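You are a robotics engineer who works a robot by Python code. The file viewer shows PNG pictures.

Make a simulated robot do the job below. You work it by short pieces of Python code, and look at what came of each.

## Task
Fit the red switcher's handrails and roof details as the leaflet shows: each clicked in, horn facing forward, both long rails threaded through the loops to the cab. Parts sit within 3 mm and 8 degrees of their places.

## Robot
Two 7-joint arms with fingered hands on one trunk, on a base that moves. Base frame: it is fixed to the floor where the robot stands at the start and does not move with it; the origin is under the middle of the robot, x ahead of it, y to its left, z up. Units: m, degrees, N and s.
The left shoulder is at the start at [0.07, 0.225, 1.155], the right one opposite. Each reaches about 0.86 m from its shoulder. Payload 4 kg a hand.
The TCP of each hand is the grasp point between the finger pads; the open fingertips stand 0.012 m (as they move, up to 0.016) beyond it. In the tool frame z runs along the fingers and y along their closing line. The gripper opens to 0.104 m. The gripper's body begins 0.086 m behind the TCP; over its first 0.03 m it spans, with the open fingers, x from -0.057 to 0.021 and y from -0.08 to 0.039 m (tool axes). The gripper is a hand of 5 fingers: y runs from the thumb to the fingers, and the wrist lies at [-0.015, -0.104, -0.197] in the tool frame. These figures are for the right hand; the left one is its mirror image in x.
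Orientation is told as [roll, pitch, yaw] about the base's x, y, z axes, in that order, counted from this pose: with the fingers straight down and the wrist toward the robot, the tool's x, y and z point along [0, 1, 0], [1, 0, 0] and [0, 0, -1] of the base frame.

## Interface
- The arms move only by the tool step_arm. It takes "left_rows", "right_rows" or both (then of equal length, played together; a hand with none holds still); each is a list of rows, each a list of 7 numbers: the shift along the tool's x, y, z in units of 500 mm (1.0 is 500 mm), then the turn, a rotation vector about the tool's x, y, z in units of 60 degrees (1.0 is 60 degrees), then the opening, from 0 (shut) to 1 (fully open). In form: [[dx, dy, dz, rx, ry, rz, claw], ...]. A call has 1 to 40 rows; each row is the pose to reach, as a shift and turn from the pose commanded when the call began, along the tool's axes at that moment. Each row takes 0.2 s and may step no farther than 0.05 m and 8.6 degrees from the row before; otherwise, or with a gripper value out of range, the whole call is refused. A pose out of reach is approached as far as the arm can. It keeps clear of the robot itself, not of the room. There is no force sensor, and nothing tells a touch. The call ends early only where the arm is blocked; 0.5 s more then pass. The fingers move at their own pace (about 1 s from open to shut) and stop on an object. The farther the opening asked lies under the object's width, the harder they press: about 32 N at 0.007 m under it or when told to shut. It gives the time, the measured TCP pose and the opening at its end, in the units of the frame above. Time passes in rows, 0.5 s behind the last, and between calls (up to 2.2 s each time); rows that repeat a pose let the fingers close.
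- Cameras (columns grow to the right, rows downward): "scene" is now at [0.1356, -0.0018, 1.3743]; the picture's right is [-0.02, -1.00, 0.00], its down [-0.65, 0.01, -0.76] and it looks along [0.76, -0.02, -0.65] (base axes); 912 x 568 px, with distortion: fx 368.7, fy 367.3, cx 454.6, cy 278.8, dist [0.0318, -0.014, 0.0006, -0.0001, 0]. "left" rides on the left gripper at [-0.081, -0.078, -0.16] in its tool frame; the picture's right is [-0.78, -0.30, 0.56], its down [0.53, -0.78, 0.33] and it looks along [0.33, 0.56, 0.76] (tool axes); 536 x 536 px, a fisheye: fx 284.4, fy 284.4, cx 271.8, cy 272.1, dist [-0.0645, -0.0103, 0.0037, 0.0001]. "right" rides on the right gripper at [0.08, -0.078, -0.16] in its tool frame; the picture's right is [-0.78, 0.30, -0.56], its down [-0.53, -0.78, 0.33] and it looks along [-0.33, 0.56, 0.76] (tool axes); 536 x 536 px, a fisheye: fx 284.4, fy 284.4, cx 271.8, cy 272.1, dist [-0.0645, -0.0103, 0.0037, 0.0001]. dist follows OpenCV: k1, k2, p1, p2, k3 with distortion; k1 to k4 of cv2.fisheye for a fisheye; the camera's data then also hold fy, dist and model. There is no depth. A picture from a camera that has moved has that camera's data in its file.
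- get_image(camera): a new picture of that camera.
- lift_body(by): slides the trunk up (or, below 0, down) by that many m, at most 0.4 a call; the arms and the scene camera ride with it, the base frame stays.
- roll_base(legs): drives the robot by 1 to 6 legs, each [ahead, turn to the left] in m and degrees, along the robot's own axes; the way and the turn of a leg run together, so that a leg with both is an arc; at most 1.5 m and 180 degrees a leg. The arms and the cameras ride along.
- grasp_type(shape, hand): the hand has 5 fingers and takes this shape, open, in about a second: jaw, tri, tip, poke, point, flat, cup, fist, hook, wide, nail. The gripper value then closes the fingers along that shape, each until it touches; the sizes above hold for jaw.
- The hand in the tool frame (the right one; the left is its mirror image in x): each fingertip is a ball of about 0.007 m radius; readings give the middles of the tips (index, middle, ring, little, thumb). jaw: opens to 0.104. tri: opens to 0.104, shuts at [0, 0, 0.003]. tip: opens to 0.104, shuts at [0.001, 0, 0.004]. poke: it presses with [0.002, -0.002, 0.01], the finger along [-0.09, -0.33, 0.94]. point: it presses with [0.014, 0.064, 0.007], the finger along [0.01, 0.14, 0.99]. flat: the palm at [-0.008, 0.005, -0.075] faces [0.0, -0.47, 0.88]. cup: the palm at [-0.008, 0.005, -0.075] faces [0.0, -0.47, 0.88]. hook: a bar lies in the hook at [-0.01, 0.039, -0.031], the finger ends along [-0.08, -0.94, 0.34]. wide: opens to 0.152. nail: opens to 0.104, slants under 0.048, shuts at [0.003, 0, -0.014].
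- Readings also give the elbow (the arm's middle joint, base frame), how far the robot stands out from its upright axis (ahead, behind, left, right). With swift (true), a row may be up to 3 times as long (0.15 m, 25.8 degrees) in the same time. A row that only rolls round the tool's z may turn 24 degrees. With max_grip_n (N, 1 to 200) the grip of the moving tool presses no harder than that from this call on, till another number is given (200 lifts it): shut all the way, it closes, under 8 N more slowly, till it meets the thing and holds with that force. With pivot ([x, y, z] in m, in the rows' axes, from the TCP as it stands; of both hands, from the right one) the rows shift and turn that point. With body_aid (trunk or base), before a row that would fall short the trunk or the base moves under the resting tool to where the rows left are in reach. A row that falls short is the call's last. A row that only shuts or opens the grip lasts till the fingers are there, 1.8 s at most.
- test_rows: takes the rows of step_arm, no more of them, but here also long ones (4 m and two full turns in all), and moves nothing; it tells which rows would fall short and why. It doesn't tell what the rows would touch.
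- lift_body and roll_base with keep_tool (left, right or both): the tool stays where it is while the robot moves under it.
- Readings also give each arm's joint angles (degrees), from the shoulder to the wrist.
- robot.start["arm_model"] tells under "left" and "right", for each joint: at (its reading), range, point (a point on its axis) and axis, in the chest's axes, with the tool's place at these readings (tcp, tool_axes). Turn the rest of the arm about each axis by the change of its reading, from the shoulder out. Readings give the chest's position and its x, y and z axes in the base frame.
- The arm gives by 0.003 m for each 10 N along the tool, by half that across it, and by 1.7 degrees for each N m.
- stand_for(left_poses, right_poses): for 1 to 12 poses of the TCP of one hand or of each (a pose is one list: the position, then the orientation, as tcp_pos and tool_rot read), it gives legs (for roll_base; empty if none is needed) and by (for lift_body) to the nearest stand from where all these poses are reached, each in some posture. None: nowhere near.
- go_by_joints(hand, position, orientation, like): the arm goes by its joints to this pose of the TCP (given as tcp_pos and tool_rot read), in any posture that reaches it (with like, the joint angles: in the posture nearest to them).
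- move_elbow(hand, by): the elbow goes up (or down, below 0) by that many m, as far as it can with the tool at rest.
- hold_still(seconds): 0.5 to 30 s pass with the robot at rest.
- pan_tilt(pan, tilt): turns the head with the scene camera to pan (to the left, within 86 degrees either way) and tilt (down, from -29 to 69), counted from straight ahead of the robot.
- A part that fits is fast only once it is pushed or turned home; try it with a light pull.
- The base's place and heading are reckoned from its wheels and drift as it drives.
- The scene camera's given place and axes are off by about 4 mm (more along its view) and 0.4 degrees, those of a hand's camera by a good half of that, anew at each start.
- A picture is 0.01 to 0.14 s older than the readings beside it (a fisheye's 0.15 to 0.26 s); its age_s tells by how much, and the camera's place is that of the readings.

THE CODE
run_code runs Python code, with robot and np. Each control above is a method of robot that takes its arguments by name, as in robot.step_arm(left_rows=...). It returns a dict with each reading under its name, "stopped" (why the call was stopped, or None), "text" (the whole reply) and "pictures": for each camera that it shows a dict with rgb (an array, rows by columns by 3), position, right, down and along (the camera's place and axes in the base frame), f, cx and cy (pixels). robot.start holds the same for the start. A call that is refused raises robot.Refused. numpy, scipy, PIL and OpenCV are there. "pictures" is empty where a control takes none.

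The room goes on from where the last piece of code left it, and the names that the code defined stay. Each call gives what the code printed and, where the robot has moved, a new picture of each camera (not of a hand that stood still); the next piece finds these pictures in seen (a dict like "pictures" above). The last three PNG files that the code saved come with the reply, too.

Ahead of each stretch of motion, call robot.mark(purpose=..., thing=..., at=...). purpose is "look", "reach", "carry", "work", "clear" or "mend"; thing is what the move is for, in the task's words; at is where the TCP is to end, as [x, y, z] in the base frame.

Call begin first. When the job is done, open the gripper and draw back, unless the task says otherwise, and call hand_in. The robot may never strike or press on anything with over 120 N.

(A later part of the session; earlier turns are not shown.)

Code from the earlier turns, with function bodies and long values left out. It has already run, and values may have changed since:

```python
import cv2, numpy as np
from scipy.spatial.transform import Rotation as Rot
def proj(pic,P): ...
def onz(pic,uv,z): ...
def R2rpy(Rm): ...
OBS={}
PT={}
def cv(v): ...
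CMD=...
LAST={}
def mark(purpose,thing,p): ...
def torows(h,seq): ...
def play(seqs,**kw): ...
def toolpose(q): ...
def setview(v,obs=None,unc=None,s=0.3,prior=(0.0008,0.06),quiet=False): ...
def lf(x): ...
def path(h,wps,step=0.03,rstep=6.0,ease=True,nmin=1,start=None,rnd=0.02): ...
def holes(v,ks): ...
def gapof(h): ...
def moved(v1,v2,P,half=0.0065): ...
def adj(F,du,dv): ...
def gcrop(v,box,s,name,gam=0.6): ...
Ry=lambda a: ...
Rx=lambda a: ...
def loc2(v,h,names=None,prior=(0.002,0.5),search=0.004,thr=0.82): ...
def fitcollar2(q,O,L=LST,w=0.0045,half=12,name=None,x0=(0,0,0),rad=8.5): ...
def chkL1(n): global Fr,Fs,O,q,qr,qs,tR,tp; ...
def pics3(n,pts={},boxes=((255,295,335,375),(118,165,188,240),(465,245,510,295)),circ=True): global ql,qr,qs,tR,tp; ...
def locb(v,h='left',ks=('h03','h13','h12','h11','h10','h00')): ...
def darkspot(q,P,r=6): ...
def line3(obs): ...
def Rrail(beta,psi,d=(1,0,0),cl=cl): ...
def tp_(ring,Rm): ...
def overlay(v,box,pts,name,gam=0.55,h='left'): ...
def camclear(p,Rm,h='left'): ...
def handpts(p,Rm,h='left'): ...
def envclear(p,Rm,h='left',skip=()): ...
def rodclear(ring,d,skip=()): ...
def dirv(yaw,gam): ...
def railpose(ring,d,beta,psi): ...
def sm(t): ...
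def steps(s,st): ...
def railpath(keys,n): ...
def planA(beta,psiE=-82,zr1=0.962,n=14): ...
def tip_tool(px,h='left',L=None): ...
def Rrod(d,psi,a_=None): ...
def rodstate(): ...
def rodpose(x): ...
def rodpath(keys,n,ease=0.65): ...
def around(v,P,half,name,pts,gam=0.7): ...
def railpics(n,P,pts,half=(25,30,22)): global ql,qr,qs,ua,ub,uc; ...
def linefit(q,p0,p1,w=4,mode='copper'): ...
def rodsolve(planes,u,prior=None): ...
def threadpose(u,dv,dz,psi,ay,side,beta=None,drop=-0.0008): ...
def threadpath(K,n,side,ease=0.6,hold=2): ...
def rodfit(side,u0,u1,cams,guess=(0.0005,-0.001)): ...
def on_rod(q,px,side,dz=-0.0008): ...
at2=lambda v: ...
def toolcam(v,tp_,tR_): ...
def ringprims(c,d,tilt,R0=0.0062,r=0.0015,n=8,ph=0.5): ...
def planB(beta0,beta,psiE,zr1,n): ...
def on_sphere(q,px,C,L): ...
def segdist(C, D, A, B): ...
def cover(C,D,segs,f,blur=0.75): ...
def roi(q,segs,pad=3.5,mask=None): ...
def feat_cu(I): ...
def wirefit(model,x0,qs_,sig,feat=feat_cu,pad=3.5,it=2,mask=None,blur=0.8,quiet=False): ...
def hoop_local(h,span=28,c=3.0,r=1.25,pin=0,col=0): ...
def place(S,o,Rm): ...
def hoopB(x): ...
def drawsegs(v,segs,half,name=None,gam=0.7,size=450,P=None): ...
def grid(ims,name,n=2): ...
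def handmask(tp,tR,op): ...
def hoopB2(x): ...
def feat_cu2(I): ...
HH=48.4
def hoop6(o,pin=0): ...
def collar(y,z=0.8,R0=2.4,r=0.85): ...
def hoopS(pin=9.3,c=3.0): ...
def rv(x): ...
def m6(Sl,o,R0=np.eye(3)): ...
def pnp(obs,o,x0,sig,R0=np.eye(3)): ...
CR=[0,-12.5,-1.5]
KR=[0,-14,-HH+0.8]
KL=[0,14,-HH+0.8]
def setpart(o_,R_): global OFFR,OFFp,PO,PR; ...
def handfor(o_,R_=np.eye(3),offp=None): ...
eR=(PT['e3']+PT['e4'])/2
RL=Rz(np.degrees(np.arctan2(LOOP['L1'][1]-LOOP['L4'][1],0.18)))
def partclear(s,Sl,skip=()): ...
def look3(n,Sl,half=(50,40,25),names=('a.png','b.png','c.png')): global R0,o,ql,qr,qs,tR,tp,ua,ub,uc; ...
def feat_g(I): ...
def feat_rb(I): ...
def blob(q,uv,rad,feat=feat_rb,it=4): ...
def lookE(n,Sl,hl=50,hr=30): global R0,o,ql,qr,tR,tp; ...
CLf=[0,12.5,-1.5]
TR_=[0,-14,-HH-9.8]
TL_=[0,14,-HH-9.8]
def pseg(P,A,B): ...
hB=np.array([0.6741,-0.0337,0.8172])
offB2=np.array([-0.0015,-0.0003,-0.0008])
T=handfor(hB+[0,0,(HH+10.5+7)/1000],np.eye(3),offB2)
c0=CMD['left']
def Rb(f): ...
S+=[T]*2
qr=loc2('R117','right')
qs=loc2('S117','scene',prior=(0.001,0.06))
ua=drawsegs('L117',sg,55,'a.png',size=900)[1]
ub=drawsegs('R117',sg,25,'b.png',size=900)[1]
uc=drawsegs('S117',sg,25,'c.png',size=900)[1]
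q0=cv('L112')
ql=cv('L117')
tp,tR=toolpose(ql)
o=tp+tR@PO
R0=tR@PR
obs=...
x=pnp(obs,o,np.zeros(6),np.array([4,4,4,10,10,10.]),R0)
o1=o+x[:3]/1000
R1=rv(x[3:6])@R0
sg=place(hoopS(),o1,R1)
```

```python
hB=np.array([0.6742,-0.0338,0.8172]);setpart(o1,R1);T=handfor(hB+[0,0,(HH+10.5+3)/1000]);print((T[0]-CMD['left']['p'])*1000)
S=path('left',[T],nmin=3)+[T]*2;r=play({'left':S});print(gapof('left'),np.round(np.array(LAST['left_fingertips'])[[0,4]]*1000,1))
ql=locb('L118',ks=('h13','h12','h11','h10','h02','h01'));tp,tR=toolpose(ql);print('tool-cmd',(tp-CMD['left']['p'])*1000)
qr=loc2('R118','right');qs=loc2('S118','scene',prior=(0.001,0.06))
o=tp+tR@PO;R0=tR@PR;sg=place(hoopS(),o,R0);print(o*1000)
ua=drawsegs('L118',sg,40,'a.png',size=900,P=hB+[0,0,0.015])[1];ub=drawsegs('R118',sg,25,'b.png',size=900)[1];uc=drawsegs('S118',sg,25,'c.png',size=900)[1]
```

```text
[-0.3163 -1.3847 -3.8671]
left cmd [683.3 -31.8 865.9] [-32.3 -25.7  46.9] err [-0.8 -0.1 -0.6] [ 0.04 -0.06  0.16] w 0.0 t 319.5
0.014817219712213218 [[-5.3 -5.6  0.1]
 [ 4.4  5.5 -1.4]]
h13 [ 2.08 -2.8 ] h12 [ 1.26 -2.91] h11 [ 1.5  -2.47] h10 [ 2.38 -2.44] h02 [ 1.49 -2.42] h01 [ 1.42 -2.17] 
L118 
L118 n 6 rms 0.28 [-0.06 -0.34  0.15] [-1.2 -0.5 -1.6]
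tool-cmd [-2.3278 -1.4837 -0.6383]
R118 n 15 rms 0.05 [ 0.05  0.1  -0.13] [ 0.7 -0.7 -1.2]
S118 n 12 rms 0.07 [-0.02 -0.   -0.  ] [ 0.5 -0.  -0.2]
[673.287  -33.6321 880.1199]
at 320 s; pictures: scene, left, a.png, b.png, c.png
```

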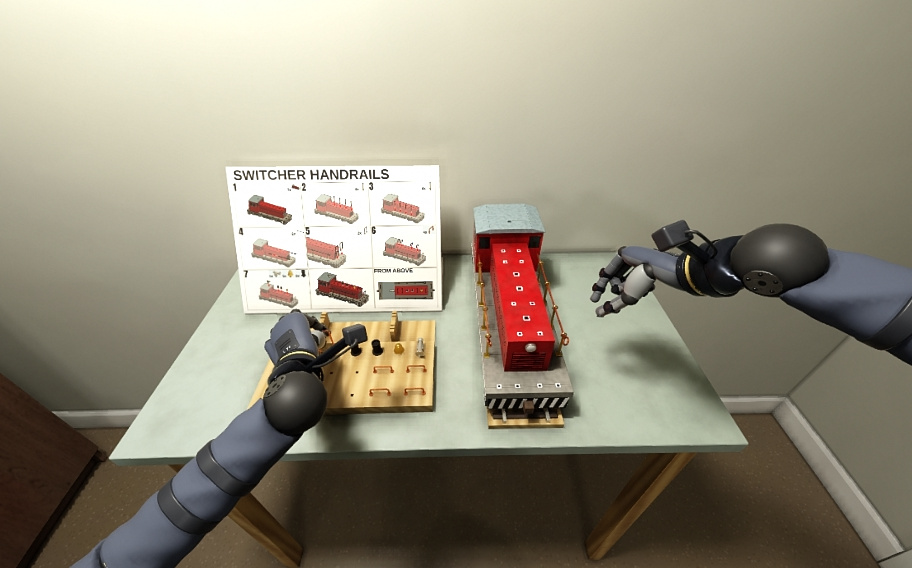

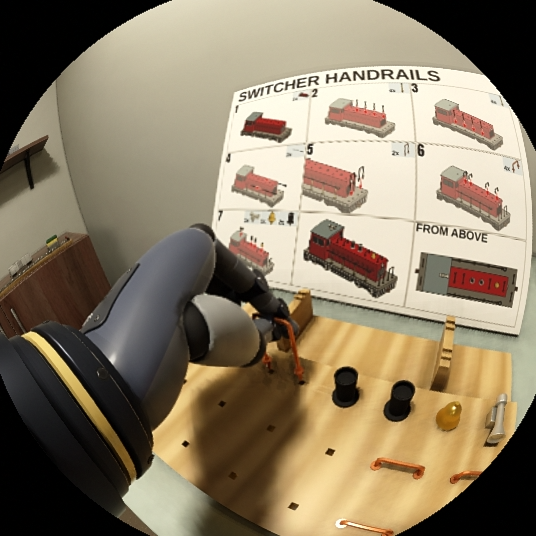

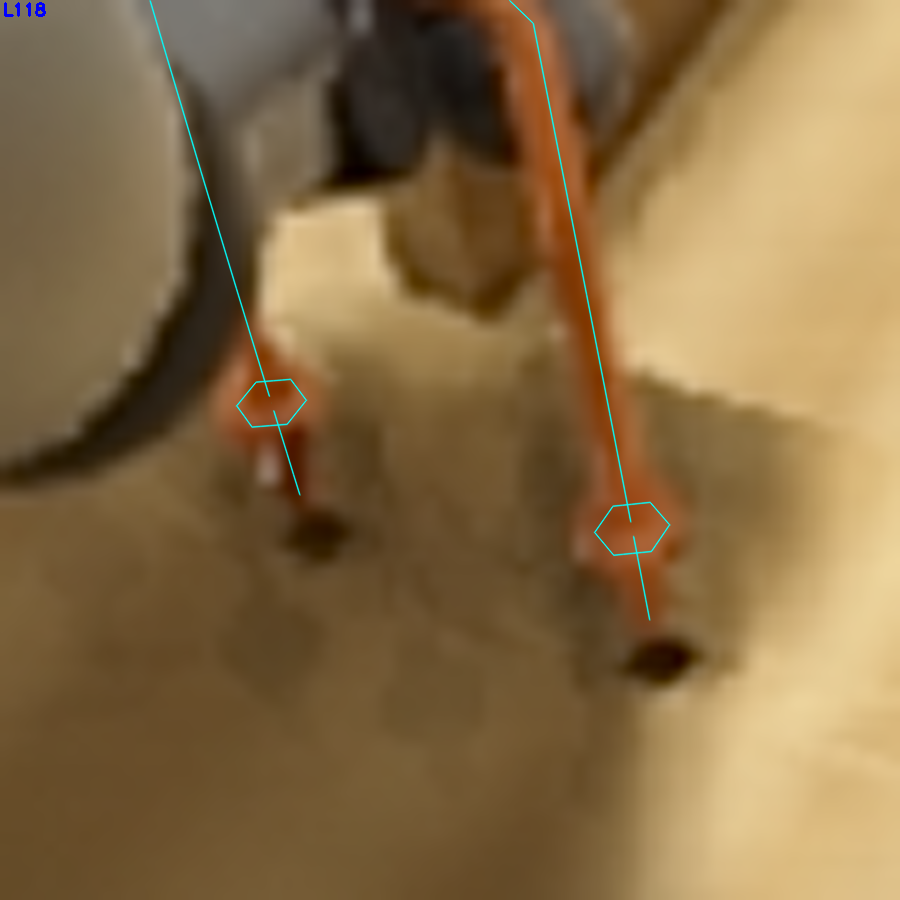

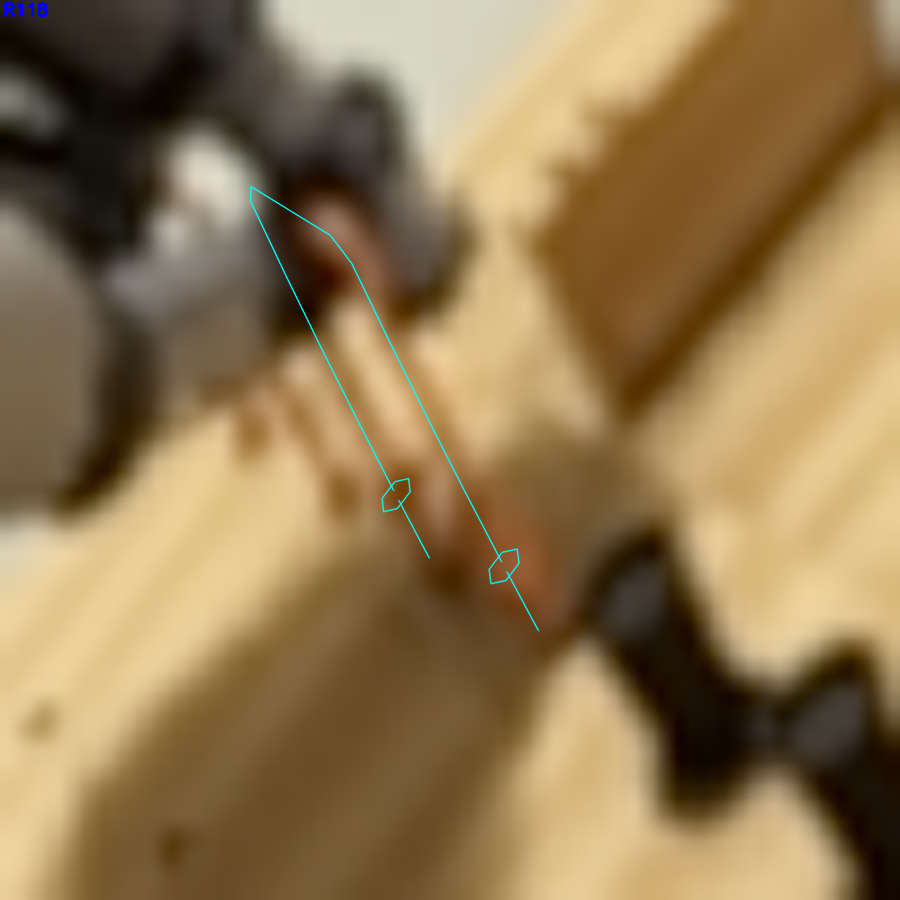

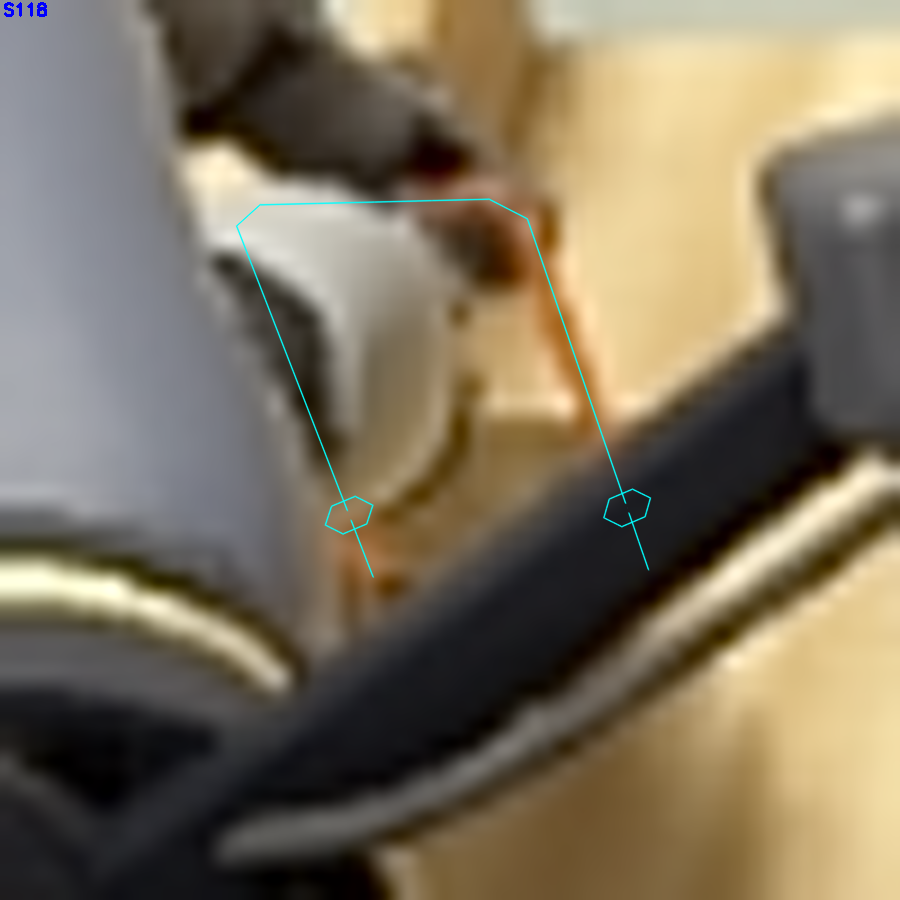

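```python
PT['p2a']=hB+[0,0.014,0];PT['p2b']=hB-[0,0.014,0]
holes('L118',('h13','h12','h11','h10','h02','h01'));OBS[('L118','p2a')]=(ua(317,536),0.15);OBS[('L118','p2b')]=(ua(663,661),0.15)
setview('L118',prior=(0.002,0.2));ql=cv('L118');tp,tR=toolpose(ql);print('tool-cmd',(tp-CMD['left']['p'])*1000)
o=tp+tR@PO;R0=tR@PR
obs=[(ql,KR,ua(631,528),0.3),(ql,KL,ua(271,402),0.3),(ql,TL_,ua(298,492),0.5),(ql,TR_,ua(650,620),0.6),(qr,KR,ub(510,540),0.8),(qr,KL,ub(400,485),0.7),(qr,CR,ub(350,228),0.7),(qs,CR,uc(510,203),0.5)]
x=pnp(obs,o,np.zeros(6),np.array([1,1,1,0.7,0.7,1.]),R0);o1=o+x[:3]/1000;R1=rv(x[3:6])@R0;print(o1*1000,np.degrees(Rot.from_matrix(R1).as_rotvec()))
for t,k in((TL_,'p2a'),(TR_,'p2b')): print(k,(o1+R1@(np.array(t)-[0,0,0.7])/1000-PT[k])*1000)
```

```text
h13 [0.16 0.03] h12 [-0.47 -0.16] h11 [-0.14  0.09] h10 [ 0.76 -0.13] h02 [-0.01 -0.01] h01 [-0.    0.19] 
L118 n 8 rms 0.28 [-0.05 -0.18  0.05] [-1.6 -0.2 -1.1]
tool-cmd [-2.4327 -1.6498 -0.2264]
pnp [ 0.39  0.02 -0.12  0.2   0.17  0.08] sd [0.58 0.48 0.67 0.46 0.53 0.58] res [ 0.1 -0.6 -0.1 -0.5  0.3  0.8 -0.1  0.3 -0.4  1.6 -0.3  0.5 -0.7  1.4 -0.1  0.2]
[673.5464 -33.7313 880.4062] [ 0.118  -0.1215  0.0779]
p2a [-0.5478  0.19    4.3352]
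p2b [-0.5097  0.1901  4.2776]
at 320 s; pictures: none, as the robot has not moved
```

```python
setpart(o1,R1);c0=CMD['left'];p=c0['p']+[0.0005,-0.0002,0];Rm=c0['R']
S=[(p+[0,0,-z/1000],Rm,0) for z in(1.0,2.8,4.8,7.5,10.5,12.5,12.5,12.5)]
r=play({'left':S});print(gapof('left'),np.round(np.array(LAST['left_fingertips'])[[0,4]]*1000,1))
ql=locb('L119',ks=('h13','h12','h11','h10','h02','h01'));tp,tR=toolpose(ql);print('tool-cmd',(tp-CMD['left']['p'])*1000)
qr=loc2('R119','right')
o=tp+tR@PO;R0=tR@PR;sg=place(hoopS(),o,R0);print(o*1000)
ua=drawsegs('L119',sg,55,'a.png',size=900)[1];ub=drawsegs('R119',sg,25,'b.png',size=600)[1]
```

```text
left cmd [683.8 -32.  853.4] [-32.3 -25.7  46.9] err [-0.3  0.2  0.7] [ 0.04 -0.06  0.16] w 0.0 t 321.3
0.014378456106272329 [[-2.8 -4.8  1.3]
 [ 6.3  6.  -1.4]]
h13 [ 0.09 -2.95] h12 [-0.05 -3.03] h11 [ 0.25 -2.48] h10 None h02 [-0.11 -2.79] h01 [ 0.4  -2.47] 
L119 
L119 n 5 rms 0.11 [-0.02 -0.14  0.14] [-1.2 -1.3 -1. ]
tool-cmd [-0.8977 -1.1475 -1.0557]
R119 n 15 rms 0.05 [ 0.08  0.09 -0.12] [ 0.4 -0.7 -1.1]
[675.6028 -33.467  867.0866]
at 321 s; pictures: scene, left, a.png, b.png
```

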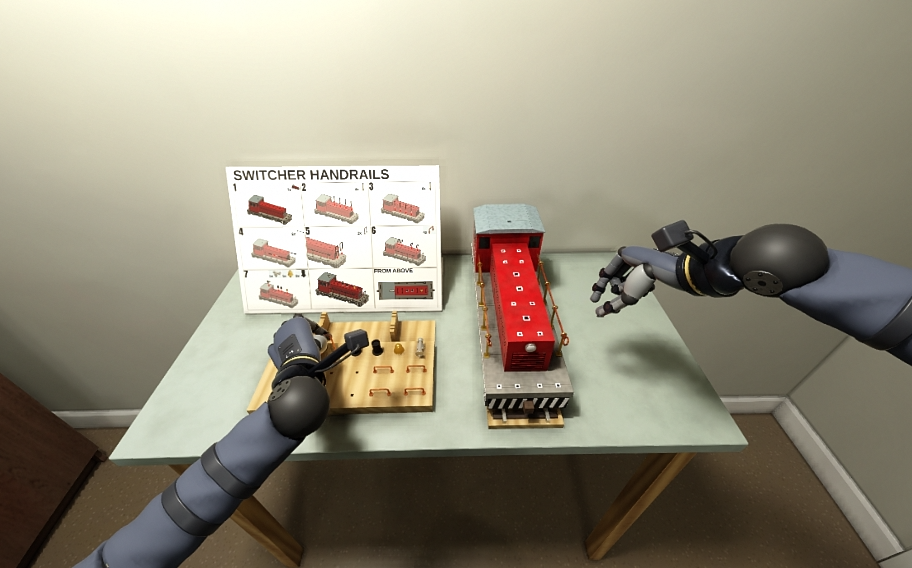

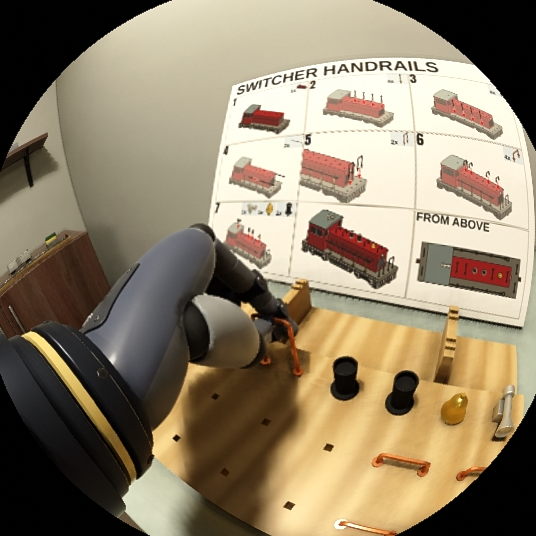

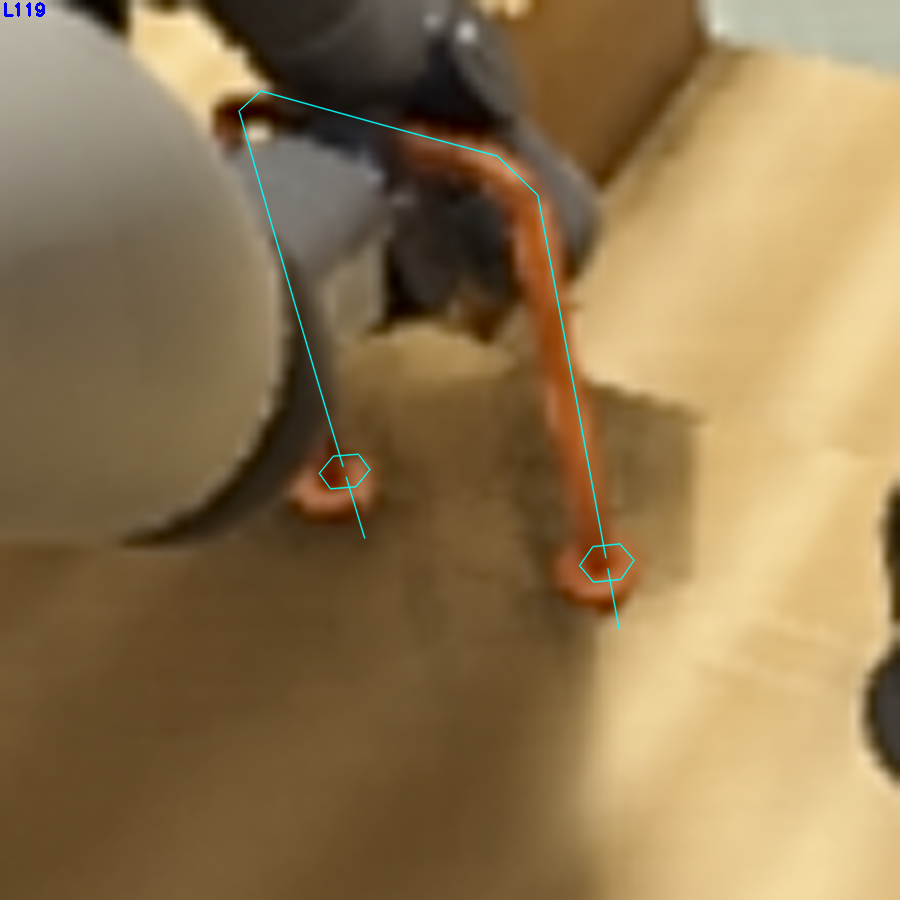

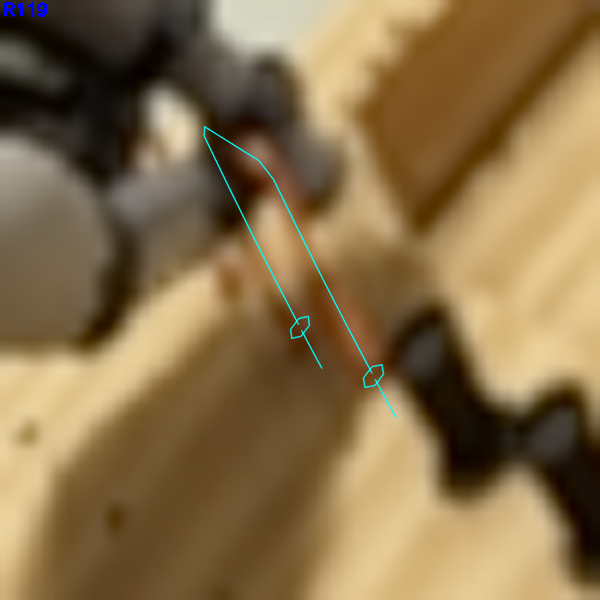

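```python
barH2=hB+[0,0,HH/1000];segsW=[(A*1000,B*1000) for A,B,_ in place(hoopS()[:5],barH2,np.eye(3))]
def fclear(p,Rm,I,Th):
    Ic=[(I+t*np.array([0,9.5,-14]),6.3+1.3*t) for t in(0,.5,1,1.6)];Tc=[(Th+t*np.array([0,-11.5,-15]),7.3+1.5*t) for t in(0,.5,1,1.6)]
    return [round(min(pseg(p*1000+Rm@P,*l)-rr-1.15 for P,rr in C for l in segsW),1) for C in(Ic,Tc)]
def tipsat(y): return np.array([-0.5,y+1.5,5.5]),np.array([0,-y+1.5,4.4])
I0,T0=np.array([-2.8,-3.3,2.5]),np.array([6.3,7.5,-0.2]);c0=CMD['left'];ofc=np.array([-0.0015,-0.0013,-0.0008])
for sh in([0,0,0],[0,0.003,0],[-0.002,0.003,0],[-0.002,0.005,0]):
    I1,T1=tipsat(11.5);print(sh,[fclear(c0['p']+ofc+np.array(sh)*min(1,f*1.5),c0['R'],I0+(I1-I0)*f,T0+(T1-T0)*f) for f in np.linspace(0,1,6)])
WT=np.array([-0.0008,0.0022,0.0060]);Rh=Rrail(90,-24,(0,1,0),np.array([-0.06,0.998,0.02]));pg=barH2-Rh@WT-np.array([-0.0017,-0.0003,-0.0005]);print(R2rpy(Rh),pg*1000)
p1=c0['p']+[-0.002,0.0035,0]
S2=path('left',[(pg,Rh,0.15)],start=(p1,c0['R'],0.08),rstep=7);print([(fclear(s[0]+ofc,s[1],*tipsat(11.5)),fclear(s[0]+ofc,s[1],*tipsat(15.6))) for s in S2])
```

```text
[0, 0, 0] [[np.float64(-3.0), np.float64(-2.2)], [np.float64(-0.8), np.float64(1.0)], [np.float64(1.5), np.float64(3.1)], [np.float64(3.7), np.float64(2.0)], [np.float64(6.2), np.float64(-1.0)], [np.float64(8.9), np.float64(-3.5)]]
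[0, 0.003, 0] [[np.float64(-3.0), np.float64(-2.2)], [np.float64(-0.8), np.float64(0.1)], [np.float64(1.5), np.float64(2.6)], [np.float64(4.0), np.float64(4.5)], [np.float64(6.8), np.float64(1.9)], [np.float64(9.7), np.float64(-0.9)]]
[-0.002, 0.003, 0] [[np.float64(-3.0), np.float64(-2.2)], [np.float64(-1.4), np.float64(0.1)], [np.float64(0.3), np.float64(2.4)], [np.float64(2.3), np.float64(3.7)], [np.float64(5.0), np.float64(2.5)], [np.float64(7.9), np.float64(0.1)]]
[-0.002, 0.005, 0] [[np.float64(-3.0), np.float64(-2.2)], [np.float64(-1.4), np.float64(-0.5)], [np.float64(0.3), np.float64(1.5)], [np.float64(2.7), np.float64(2.1)], [np.float64(5.6), np.float64(4.3)], [np.float64(8.4), np.float64(1.8)]]
[ -1.5443 -25.1017   3.7983] [671.3187 -32.8406 870.5786]
[([np.float64(8.0), np.float64(1.4)], [np.float64(11.0), np.float64(0.1)]), ([np.float64(7.6), np.float64(2.7)], [np.float64(10.9), np.float64(0.9)]), ([np.float64(7.2), np.float64(3.2)], [np.float64(10.7), np.float64(2.5)]), ([np.float64(7.1), np.float64(4.2)], [np.float64(10.1), np.float64(4.6)]), ([np.float64(5.4), np.float64(3.9)], [np.float64(9.0), np.float64(6.8)]), ([np.float64(4.3), np.float64(3.3)], [np.float64(8.2), np.float64(7.3)]), ([np.float64(3.6), np.float64(3.5)], [np.float64(7.7), np.float64(7.6)]), ([np.float64(3.4), np.float64(3.8)], [np.float64(7.5), np.float64(7.9)])]
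at 321 s; pictures: none, as the robot has not moved
```

```python
WT=np.array([-0.0008,0.0018,0.0062]);pg=barH2-Rh@WT-np.array([-0.0017,-0.0003,-0.0005])
p1=c0['p']+[-0.0015,0.005,0];Rm=c0['R']
S=[(c0['p']+[-0.0004,0.0012,0],Rm,0.08),(c0['p']+[-0.001,0.0035,0],Rm,0.08),(p1,Rm,0.08),(p1,Rm,0.08)]
S2=path('left',[(pg,Rh,0.15)],start=S[-1],rstep=7);S2=[(a_,b_,0.08 if i<3 else 0.15) for i,(a_,b_,_) in enumerate(S2)];S+=S2+[S2[-1]]*2
mark('mend','first end rail',pg);r=play({'left':S},max_grip_n=4)
ql=locb('L120');tp,tR=toolpose(ql);print('tool',tp*1000,R2rpy(tR),(tp-CMD['left']['p'])*1000)
print('bar in tool',tR.T@(barH2-tp)*1000,np.round(np.array(LAST['left_fingertips'])[[0,4]]*1000,1))
qr=loc2('R120','right');sg=place(hoopS(0.1),barH2,np.eye(3));ua=drawsegs('L120',sg,50,'a.png',size=900)[1];ub=drawsegs('R120',sg,25,'b.png',size=600)[1]
```

```text
left cmd [671.6 -32.8 870.9] [ -1.5 -25.1   3.8] err [-1.   0.6 -0.1] [ 0.32 -0.18 -0.05] w 0.0115 t 324.2
h03 [-0.99  1.99] h13 [-0.37  1.69] h12 [-0.95  1.21] h11 [-1.2  1. ] h10 [-1.32  0.4 ] h00 [-1.43  0.55] 
L120 [g1a:0.22] [g1b:0.27] [g2a:0.39] [g2b:0.32] [st1:0.31]
L120 n 6 rms 0.08 [-0.12 -0.01 -0.27] [ 1.2 -0.3 -0.3]
tool [670.3416 -33.8639 869.8693] [ -1.5836 -25.2997   3.9187] [-1.2536 -1.047  -1.06  ]
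bar in tool [-0.0477  1.6596  5.5102] [[  0.   13.9   4.2]
 [  0.6 -15.3   3. ]]
R120 n 15 rms 0.05 [ 0.06  0.1  -0.14] [ 0.6 -0.8 -1. ]
at 324 s; pictures: scene, left, a.png, b.png
```

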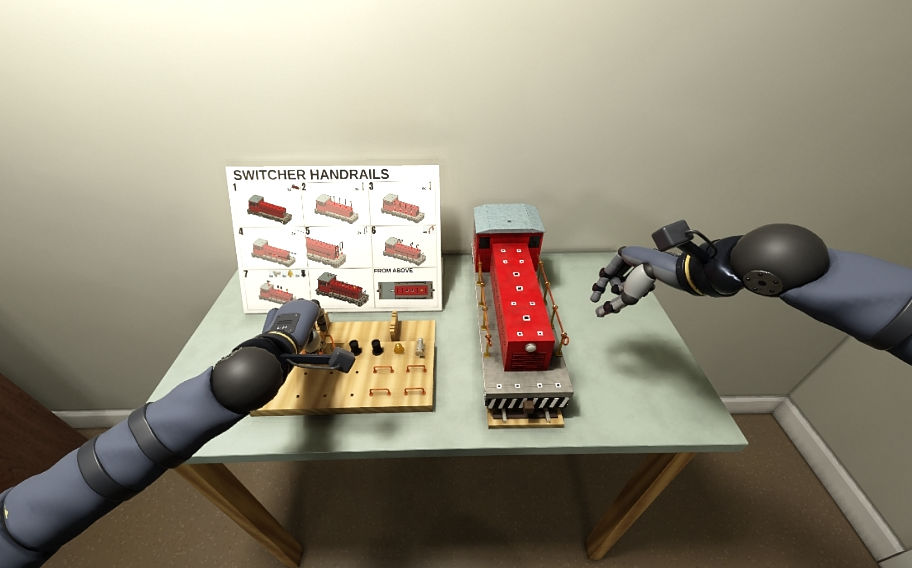

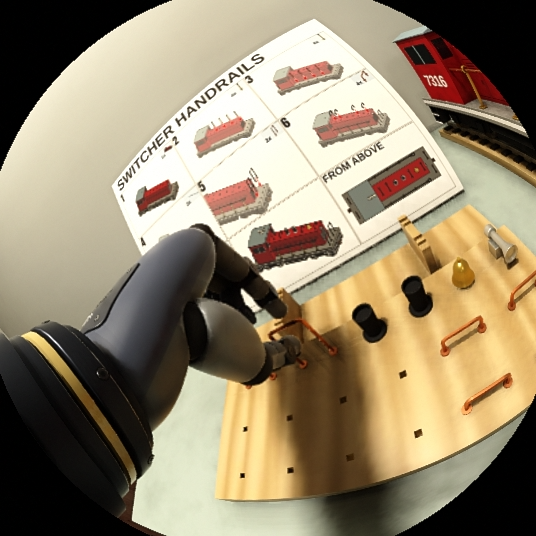

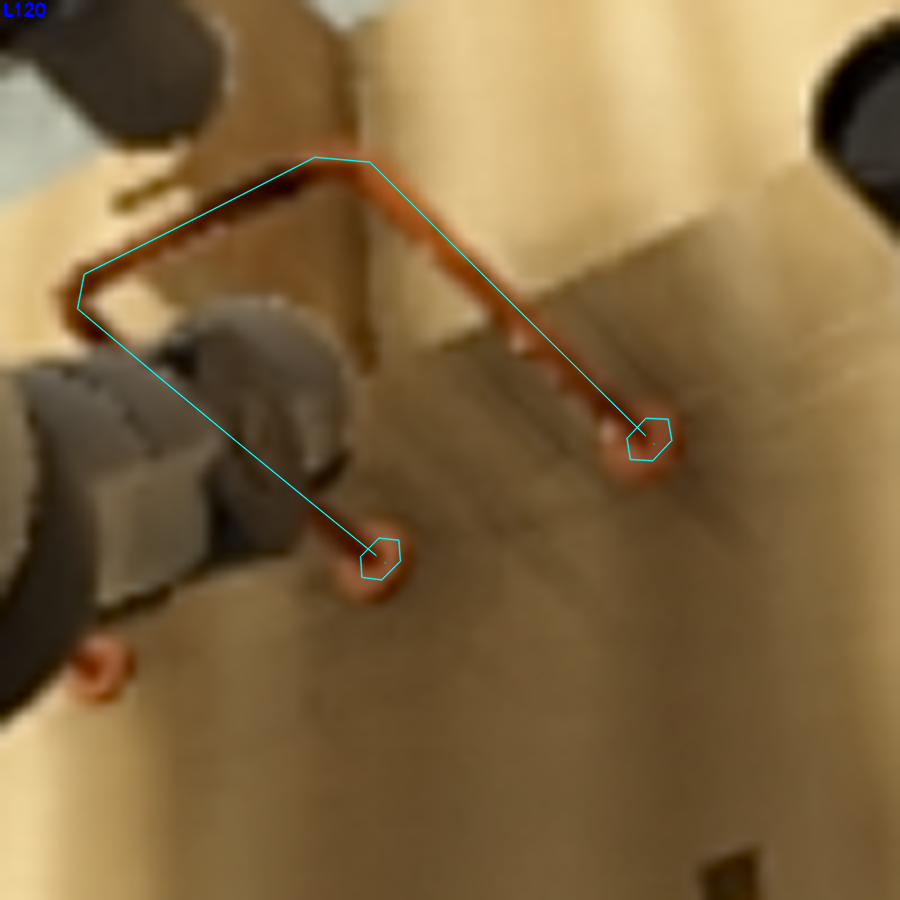

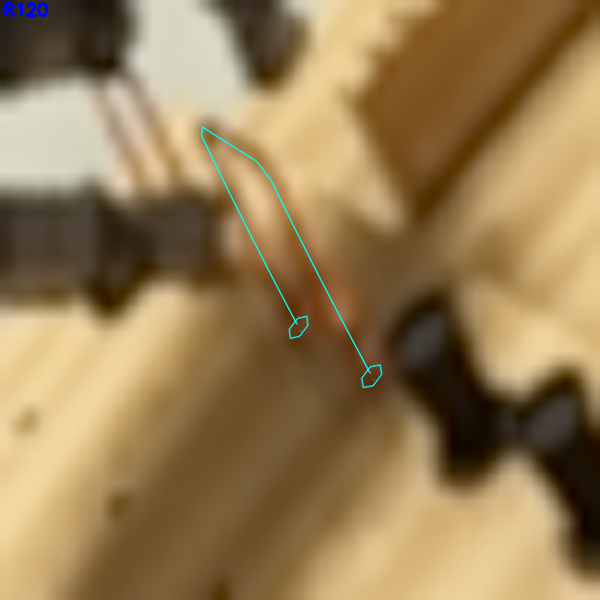

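```python
c0=CMD['left'];p=c0['p']+c0['R']@np.array([0.001,-0.0002,-0.0006]);Rm=c0['R']
S=[(p,Rm,0.15),(p,Rm,0.08),(p,Rm,0),(p,Rm,0),(p,Rm,0)]
r=play({'left':S},max_grip_n=4);print(gapof('left'),np.round(np.array(LAST['left_fingertips'])[[0,4]]*1000,1))
if 0.0128<gapof('left')<0.016:
    S=[(p+np.array([0.01*z,0,z])/1000,Rm,0) for z in(1.5,4.5,9,15,21,25,25)]
    mark('carry','first end rail',S[-1][0]);r=play({'left':S});print(gapof('left'),np.round(np.array(LAST['left_fingertips'])[[0,4]]*1000,1))
ql=locb('L121',ks=('h03','h13','h12','h11','h10','h00','p2a','p2b'));tp,tR=toolpose(ql);print('tool',tp*1000,R2rpy(tR),(tp-CMD['left']['p'])*1000)
qs=loc2('S121','scene',prior=(0.001,0.06));qr=loc2('R121','right')
o=tp+tR@WT;sg=place(hoopS(),o,np.eye(3))
ua=drawsegs('L121',sg,50,'a.png',size=900)[1];ub=drawsegs('R121',sg,25,'b.png',size=900)[1];uc=drawsegs('S121',sg,25,'c.png',size=900)[1]
```

```text
left cmd [671.1 -31.8 871.4] [ -1.5 -25.1   3.8] err [ 0.1  1.3 -1.2] [ 0.14 -0.09 -0.04] w 0.0018 t 325.9
0.015645127036876372 [[-1.4  6.4  4.3]
 [ 0.  -9.1  2.7]]
left cmd [671.4 -31.8 896.4] [ -1.5 -25.1   3.8] err [-1.3  0.4 -2. ] [ 0.14 -0.09 -0.04] w 0.0018 t 327.4
0.015645127036876372 [[-1.4  6.4  4.3]
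 [ 0.  -9.1  2.7]]
h03 [-1.1  -2.76] h13 [-1.05 -3.49] h12 [-1.85 -3.21] h11 [-1.9 -2.8] h10 [-1.85 -2.75] h00 [-2.31 -2.23] p2a [-1.97 -3.03] p2b [-1.69 -3.37] 
L121 [g1a:0.38] [g1b:0.44] [g2a:0.31] [g2b:0.36] [st1:0.32]
L121 n 8 rms 0.12 [-0.08 -0.07  0.05] [-1.4 -0.2 -3.3]
tool [669.3692 -32.5439 891.893 ] [ -1.5235 -25.3134   3.7856] [-1.9855 -0.7125 -4.4702]
S121 n 13 rms 0.07 [-0.02  0.   -0.  ] [ 0.4  0.1 -0.1]
R121 n 15 rms 0.04 [ 0.05  0.11 -0.13] [ 0.5 -0.7 -1.1]
at 327 s; pictures: scene, left, a.png, b.png, c.png
```

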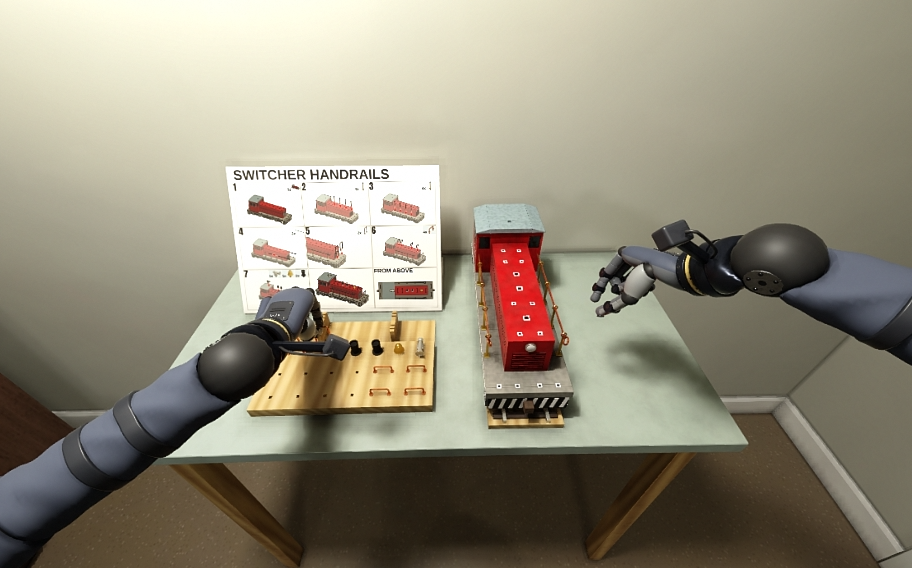

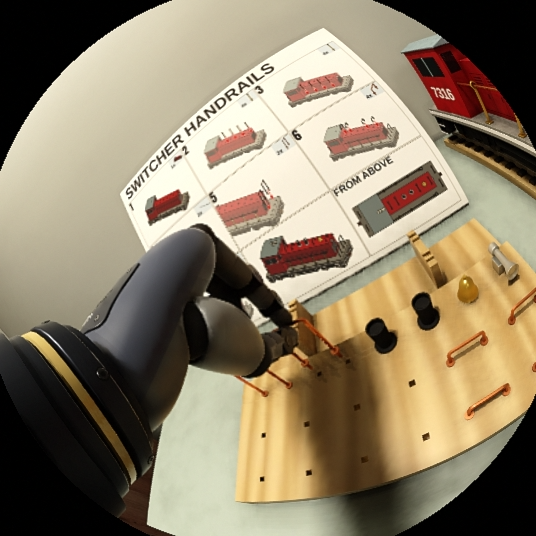

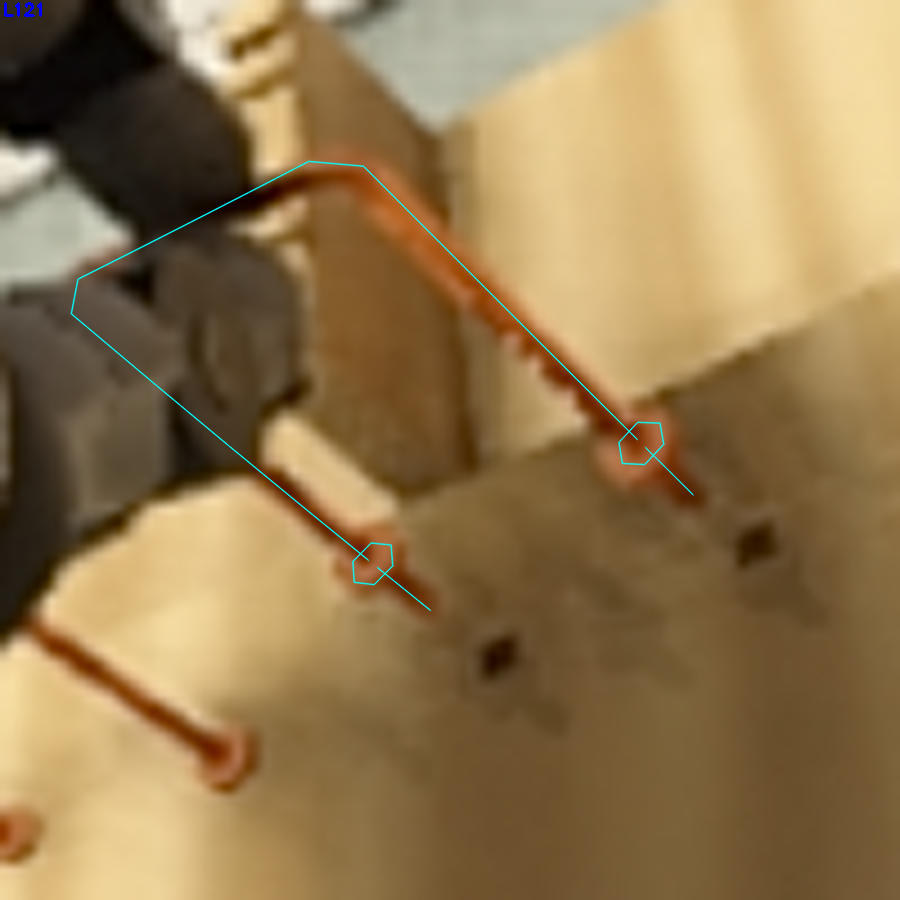

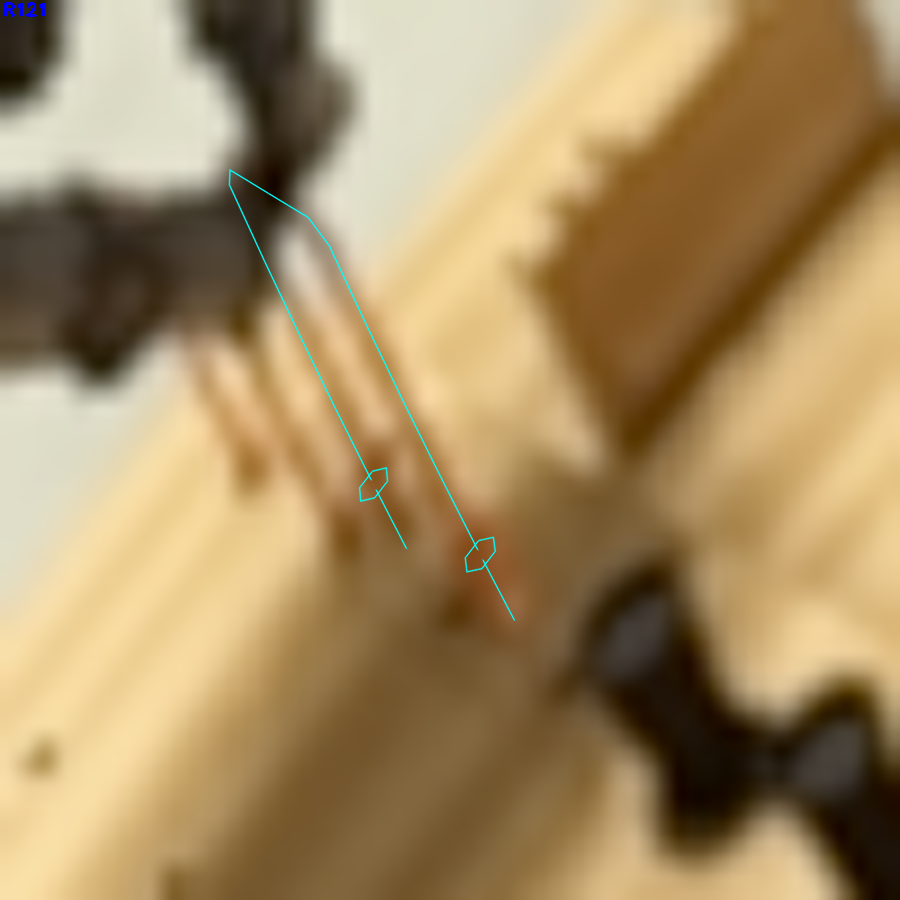

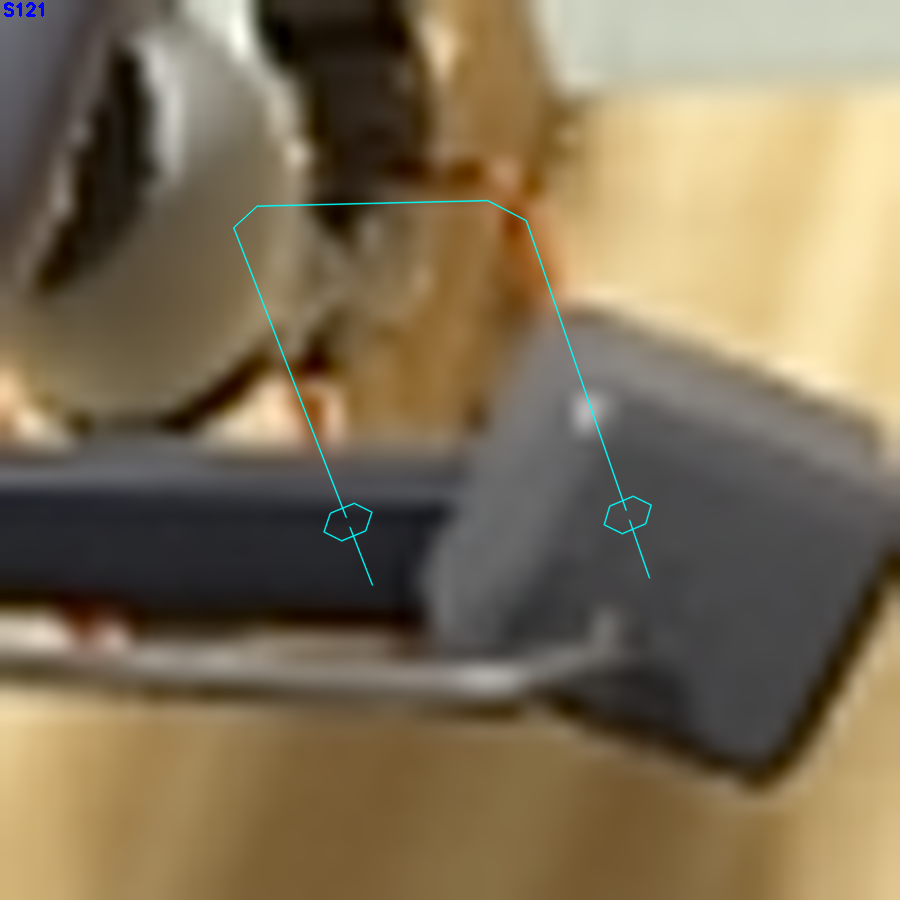

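```python
x=pnp([(ql,CR,ua(345,173),0.6),(ql,KR,ua(634,447),0.3),(ql,KL,ua(368,558),0.3)],o,np.zeros(6),np.array([1,1,1,2,2,4.]))
setpart(o+x[:3]/1000,rv(x[3:6]));print(PO*1000)
def carry_e(e_,above=6.5,offp=(-0.002,-0.0005,-0.0003)):
    T=handfor(e_+[0,0,(HH+10.5+above)/1000],RL,np.array(offp));p0=CMD['left']['p']
    wp=[(p0+[-0.011,-0.023,0.027],None,0),(np.array([0.565,-0.23,0.962]),T[1],0),(np.array([0.546,-0.30,0.964]),T[1],0)]
    if T[0][1]<-0.38: wp.append((T[0]+[-0.003,0.012,0.012],T[1],0))
    else: wp.append((T[0]+[-0.003,0.008,0.010],T[1],0))
    return path('left',wp+[T],step=0.035)+[T]*2,T
S,T=carry_e(eR);print(T[0]*1000,R2rpy(T[1]),min(min(envclear(s[0],s[1],skip=('hoops','parts')).values()) for s in S))
t=robot.test_rows(left_rows=torows('left',S))['text'];print(t[:60])
if t.startswith('every'):
    mark('carry','first end rail',T[0]);r=play({'left':S});print(gapof('left'))
    ql=loc2('L122','left',names=['e1','e2','e3','e4','g1a','g2a','g2b','g3b','st1','st2'],thr=0.66,search=0.003);qr=loc2('R122','right');tp,tR=toolpose(ql);print((tp-CMD['left']['p'])*1000)
    o=tp+tR@PO;R0=tR@PR;print(o*1000);sg=place(hoopS(),o,R0)
    ua=drawsegs('L122',sg,50,'a.png',size=900)[1];ub=around('R122',eR+[0,0.003,0],30,'b.png',{k:PT[k] for k in('e3','e4')})
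```

```text
pnp [ 0.   -0.01 -0.67  1.03 -1.01 -1.31] sd [0.73 0.47 0.7  0.49 0.67 0.91] res [-0.5 -0.1  0.9 -0.1 -0.7  0.1]
[-0.7981  1.5179  6.8047]
[ 553.3759 -407.963   948.4087] [ -2.5785 -24.0118   5.4213] 11
every row is in reach
left fingertips at the last pose, as n
left cmd [ 553.4 -408.   948.4] [ -2.6 -24.    5.4] err [-1.6 -1.3  0.4] [-0.01 -0.09 -0.13] w 0.0 t 331.3
0.01414390328021229
L122 n 9 rms 0.15 [0.13 0.14 0.13] [-0.2 -0.2  1.1]
R122 n 11 rms 0.05 [ 0.08  0.05 -0.11] [ 0.6 -1.  -1.4]
[-1.9436 -1.0459  0.599 ]
[ 555.6493 -409.7263  943.4447]
at 331 s; pictures: scene, left, a.png, b.png
```

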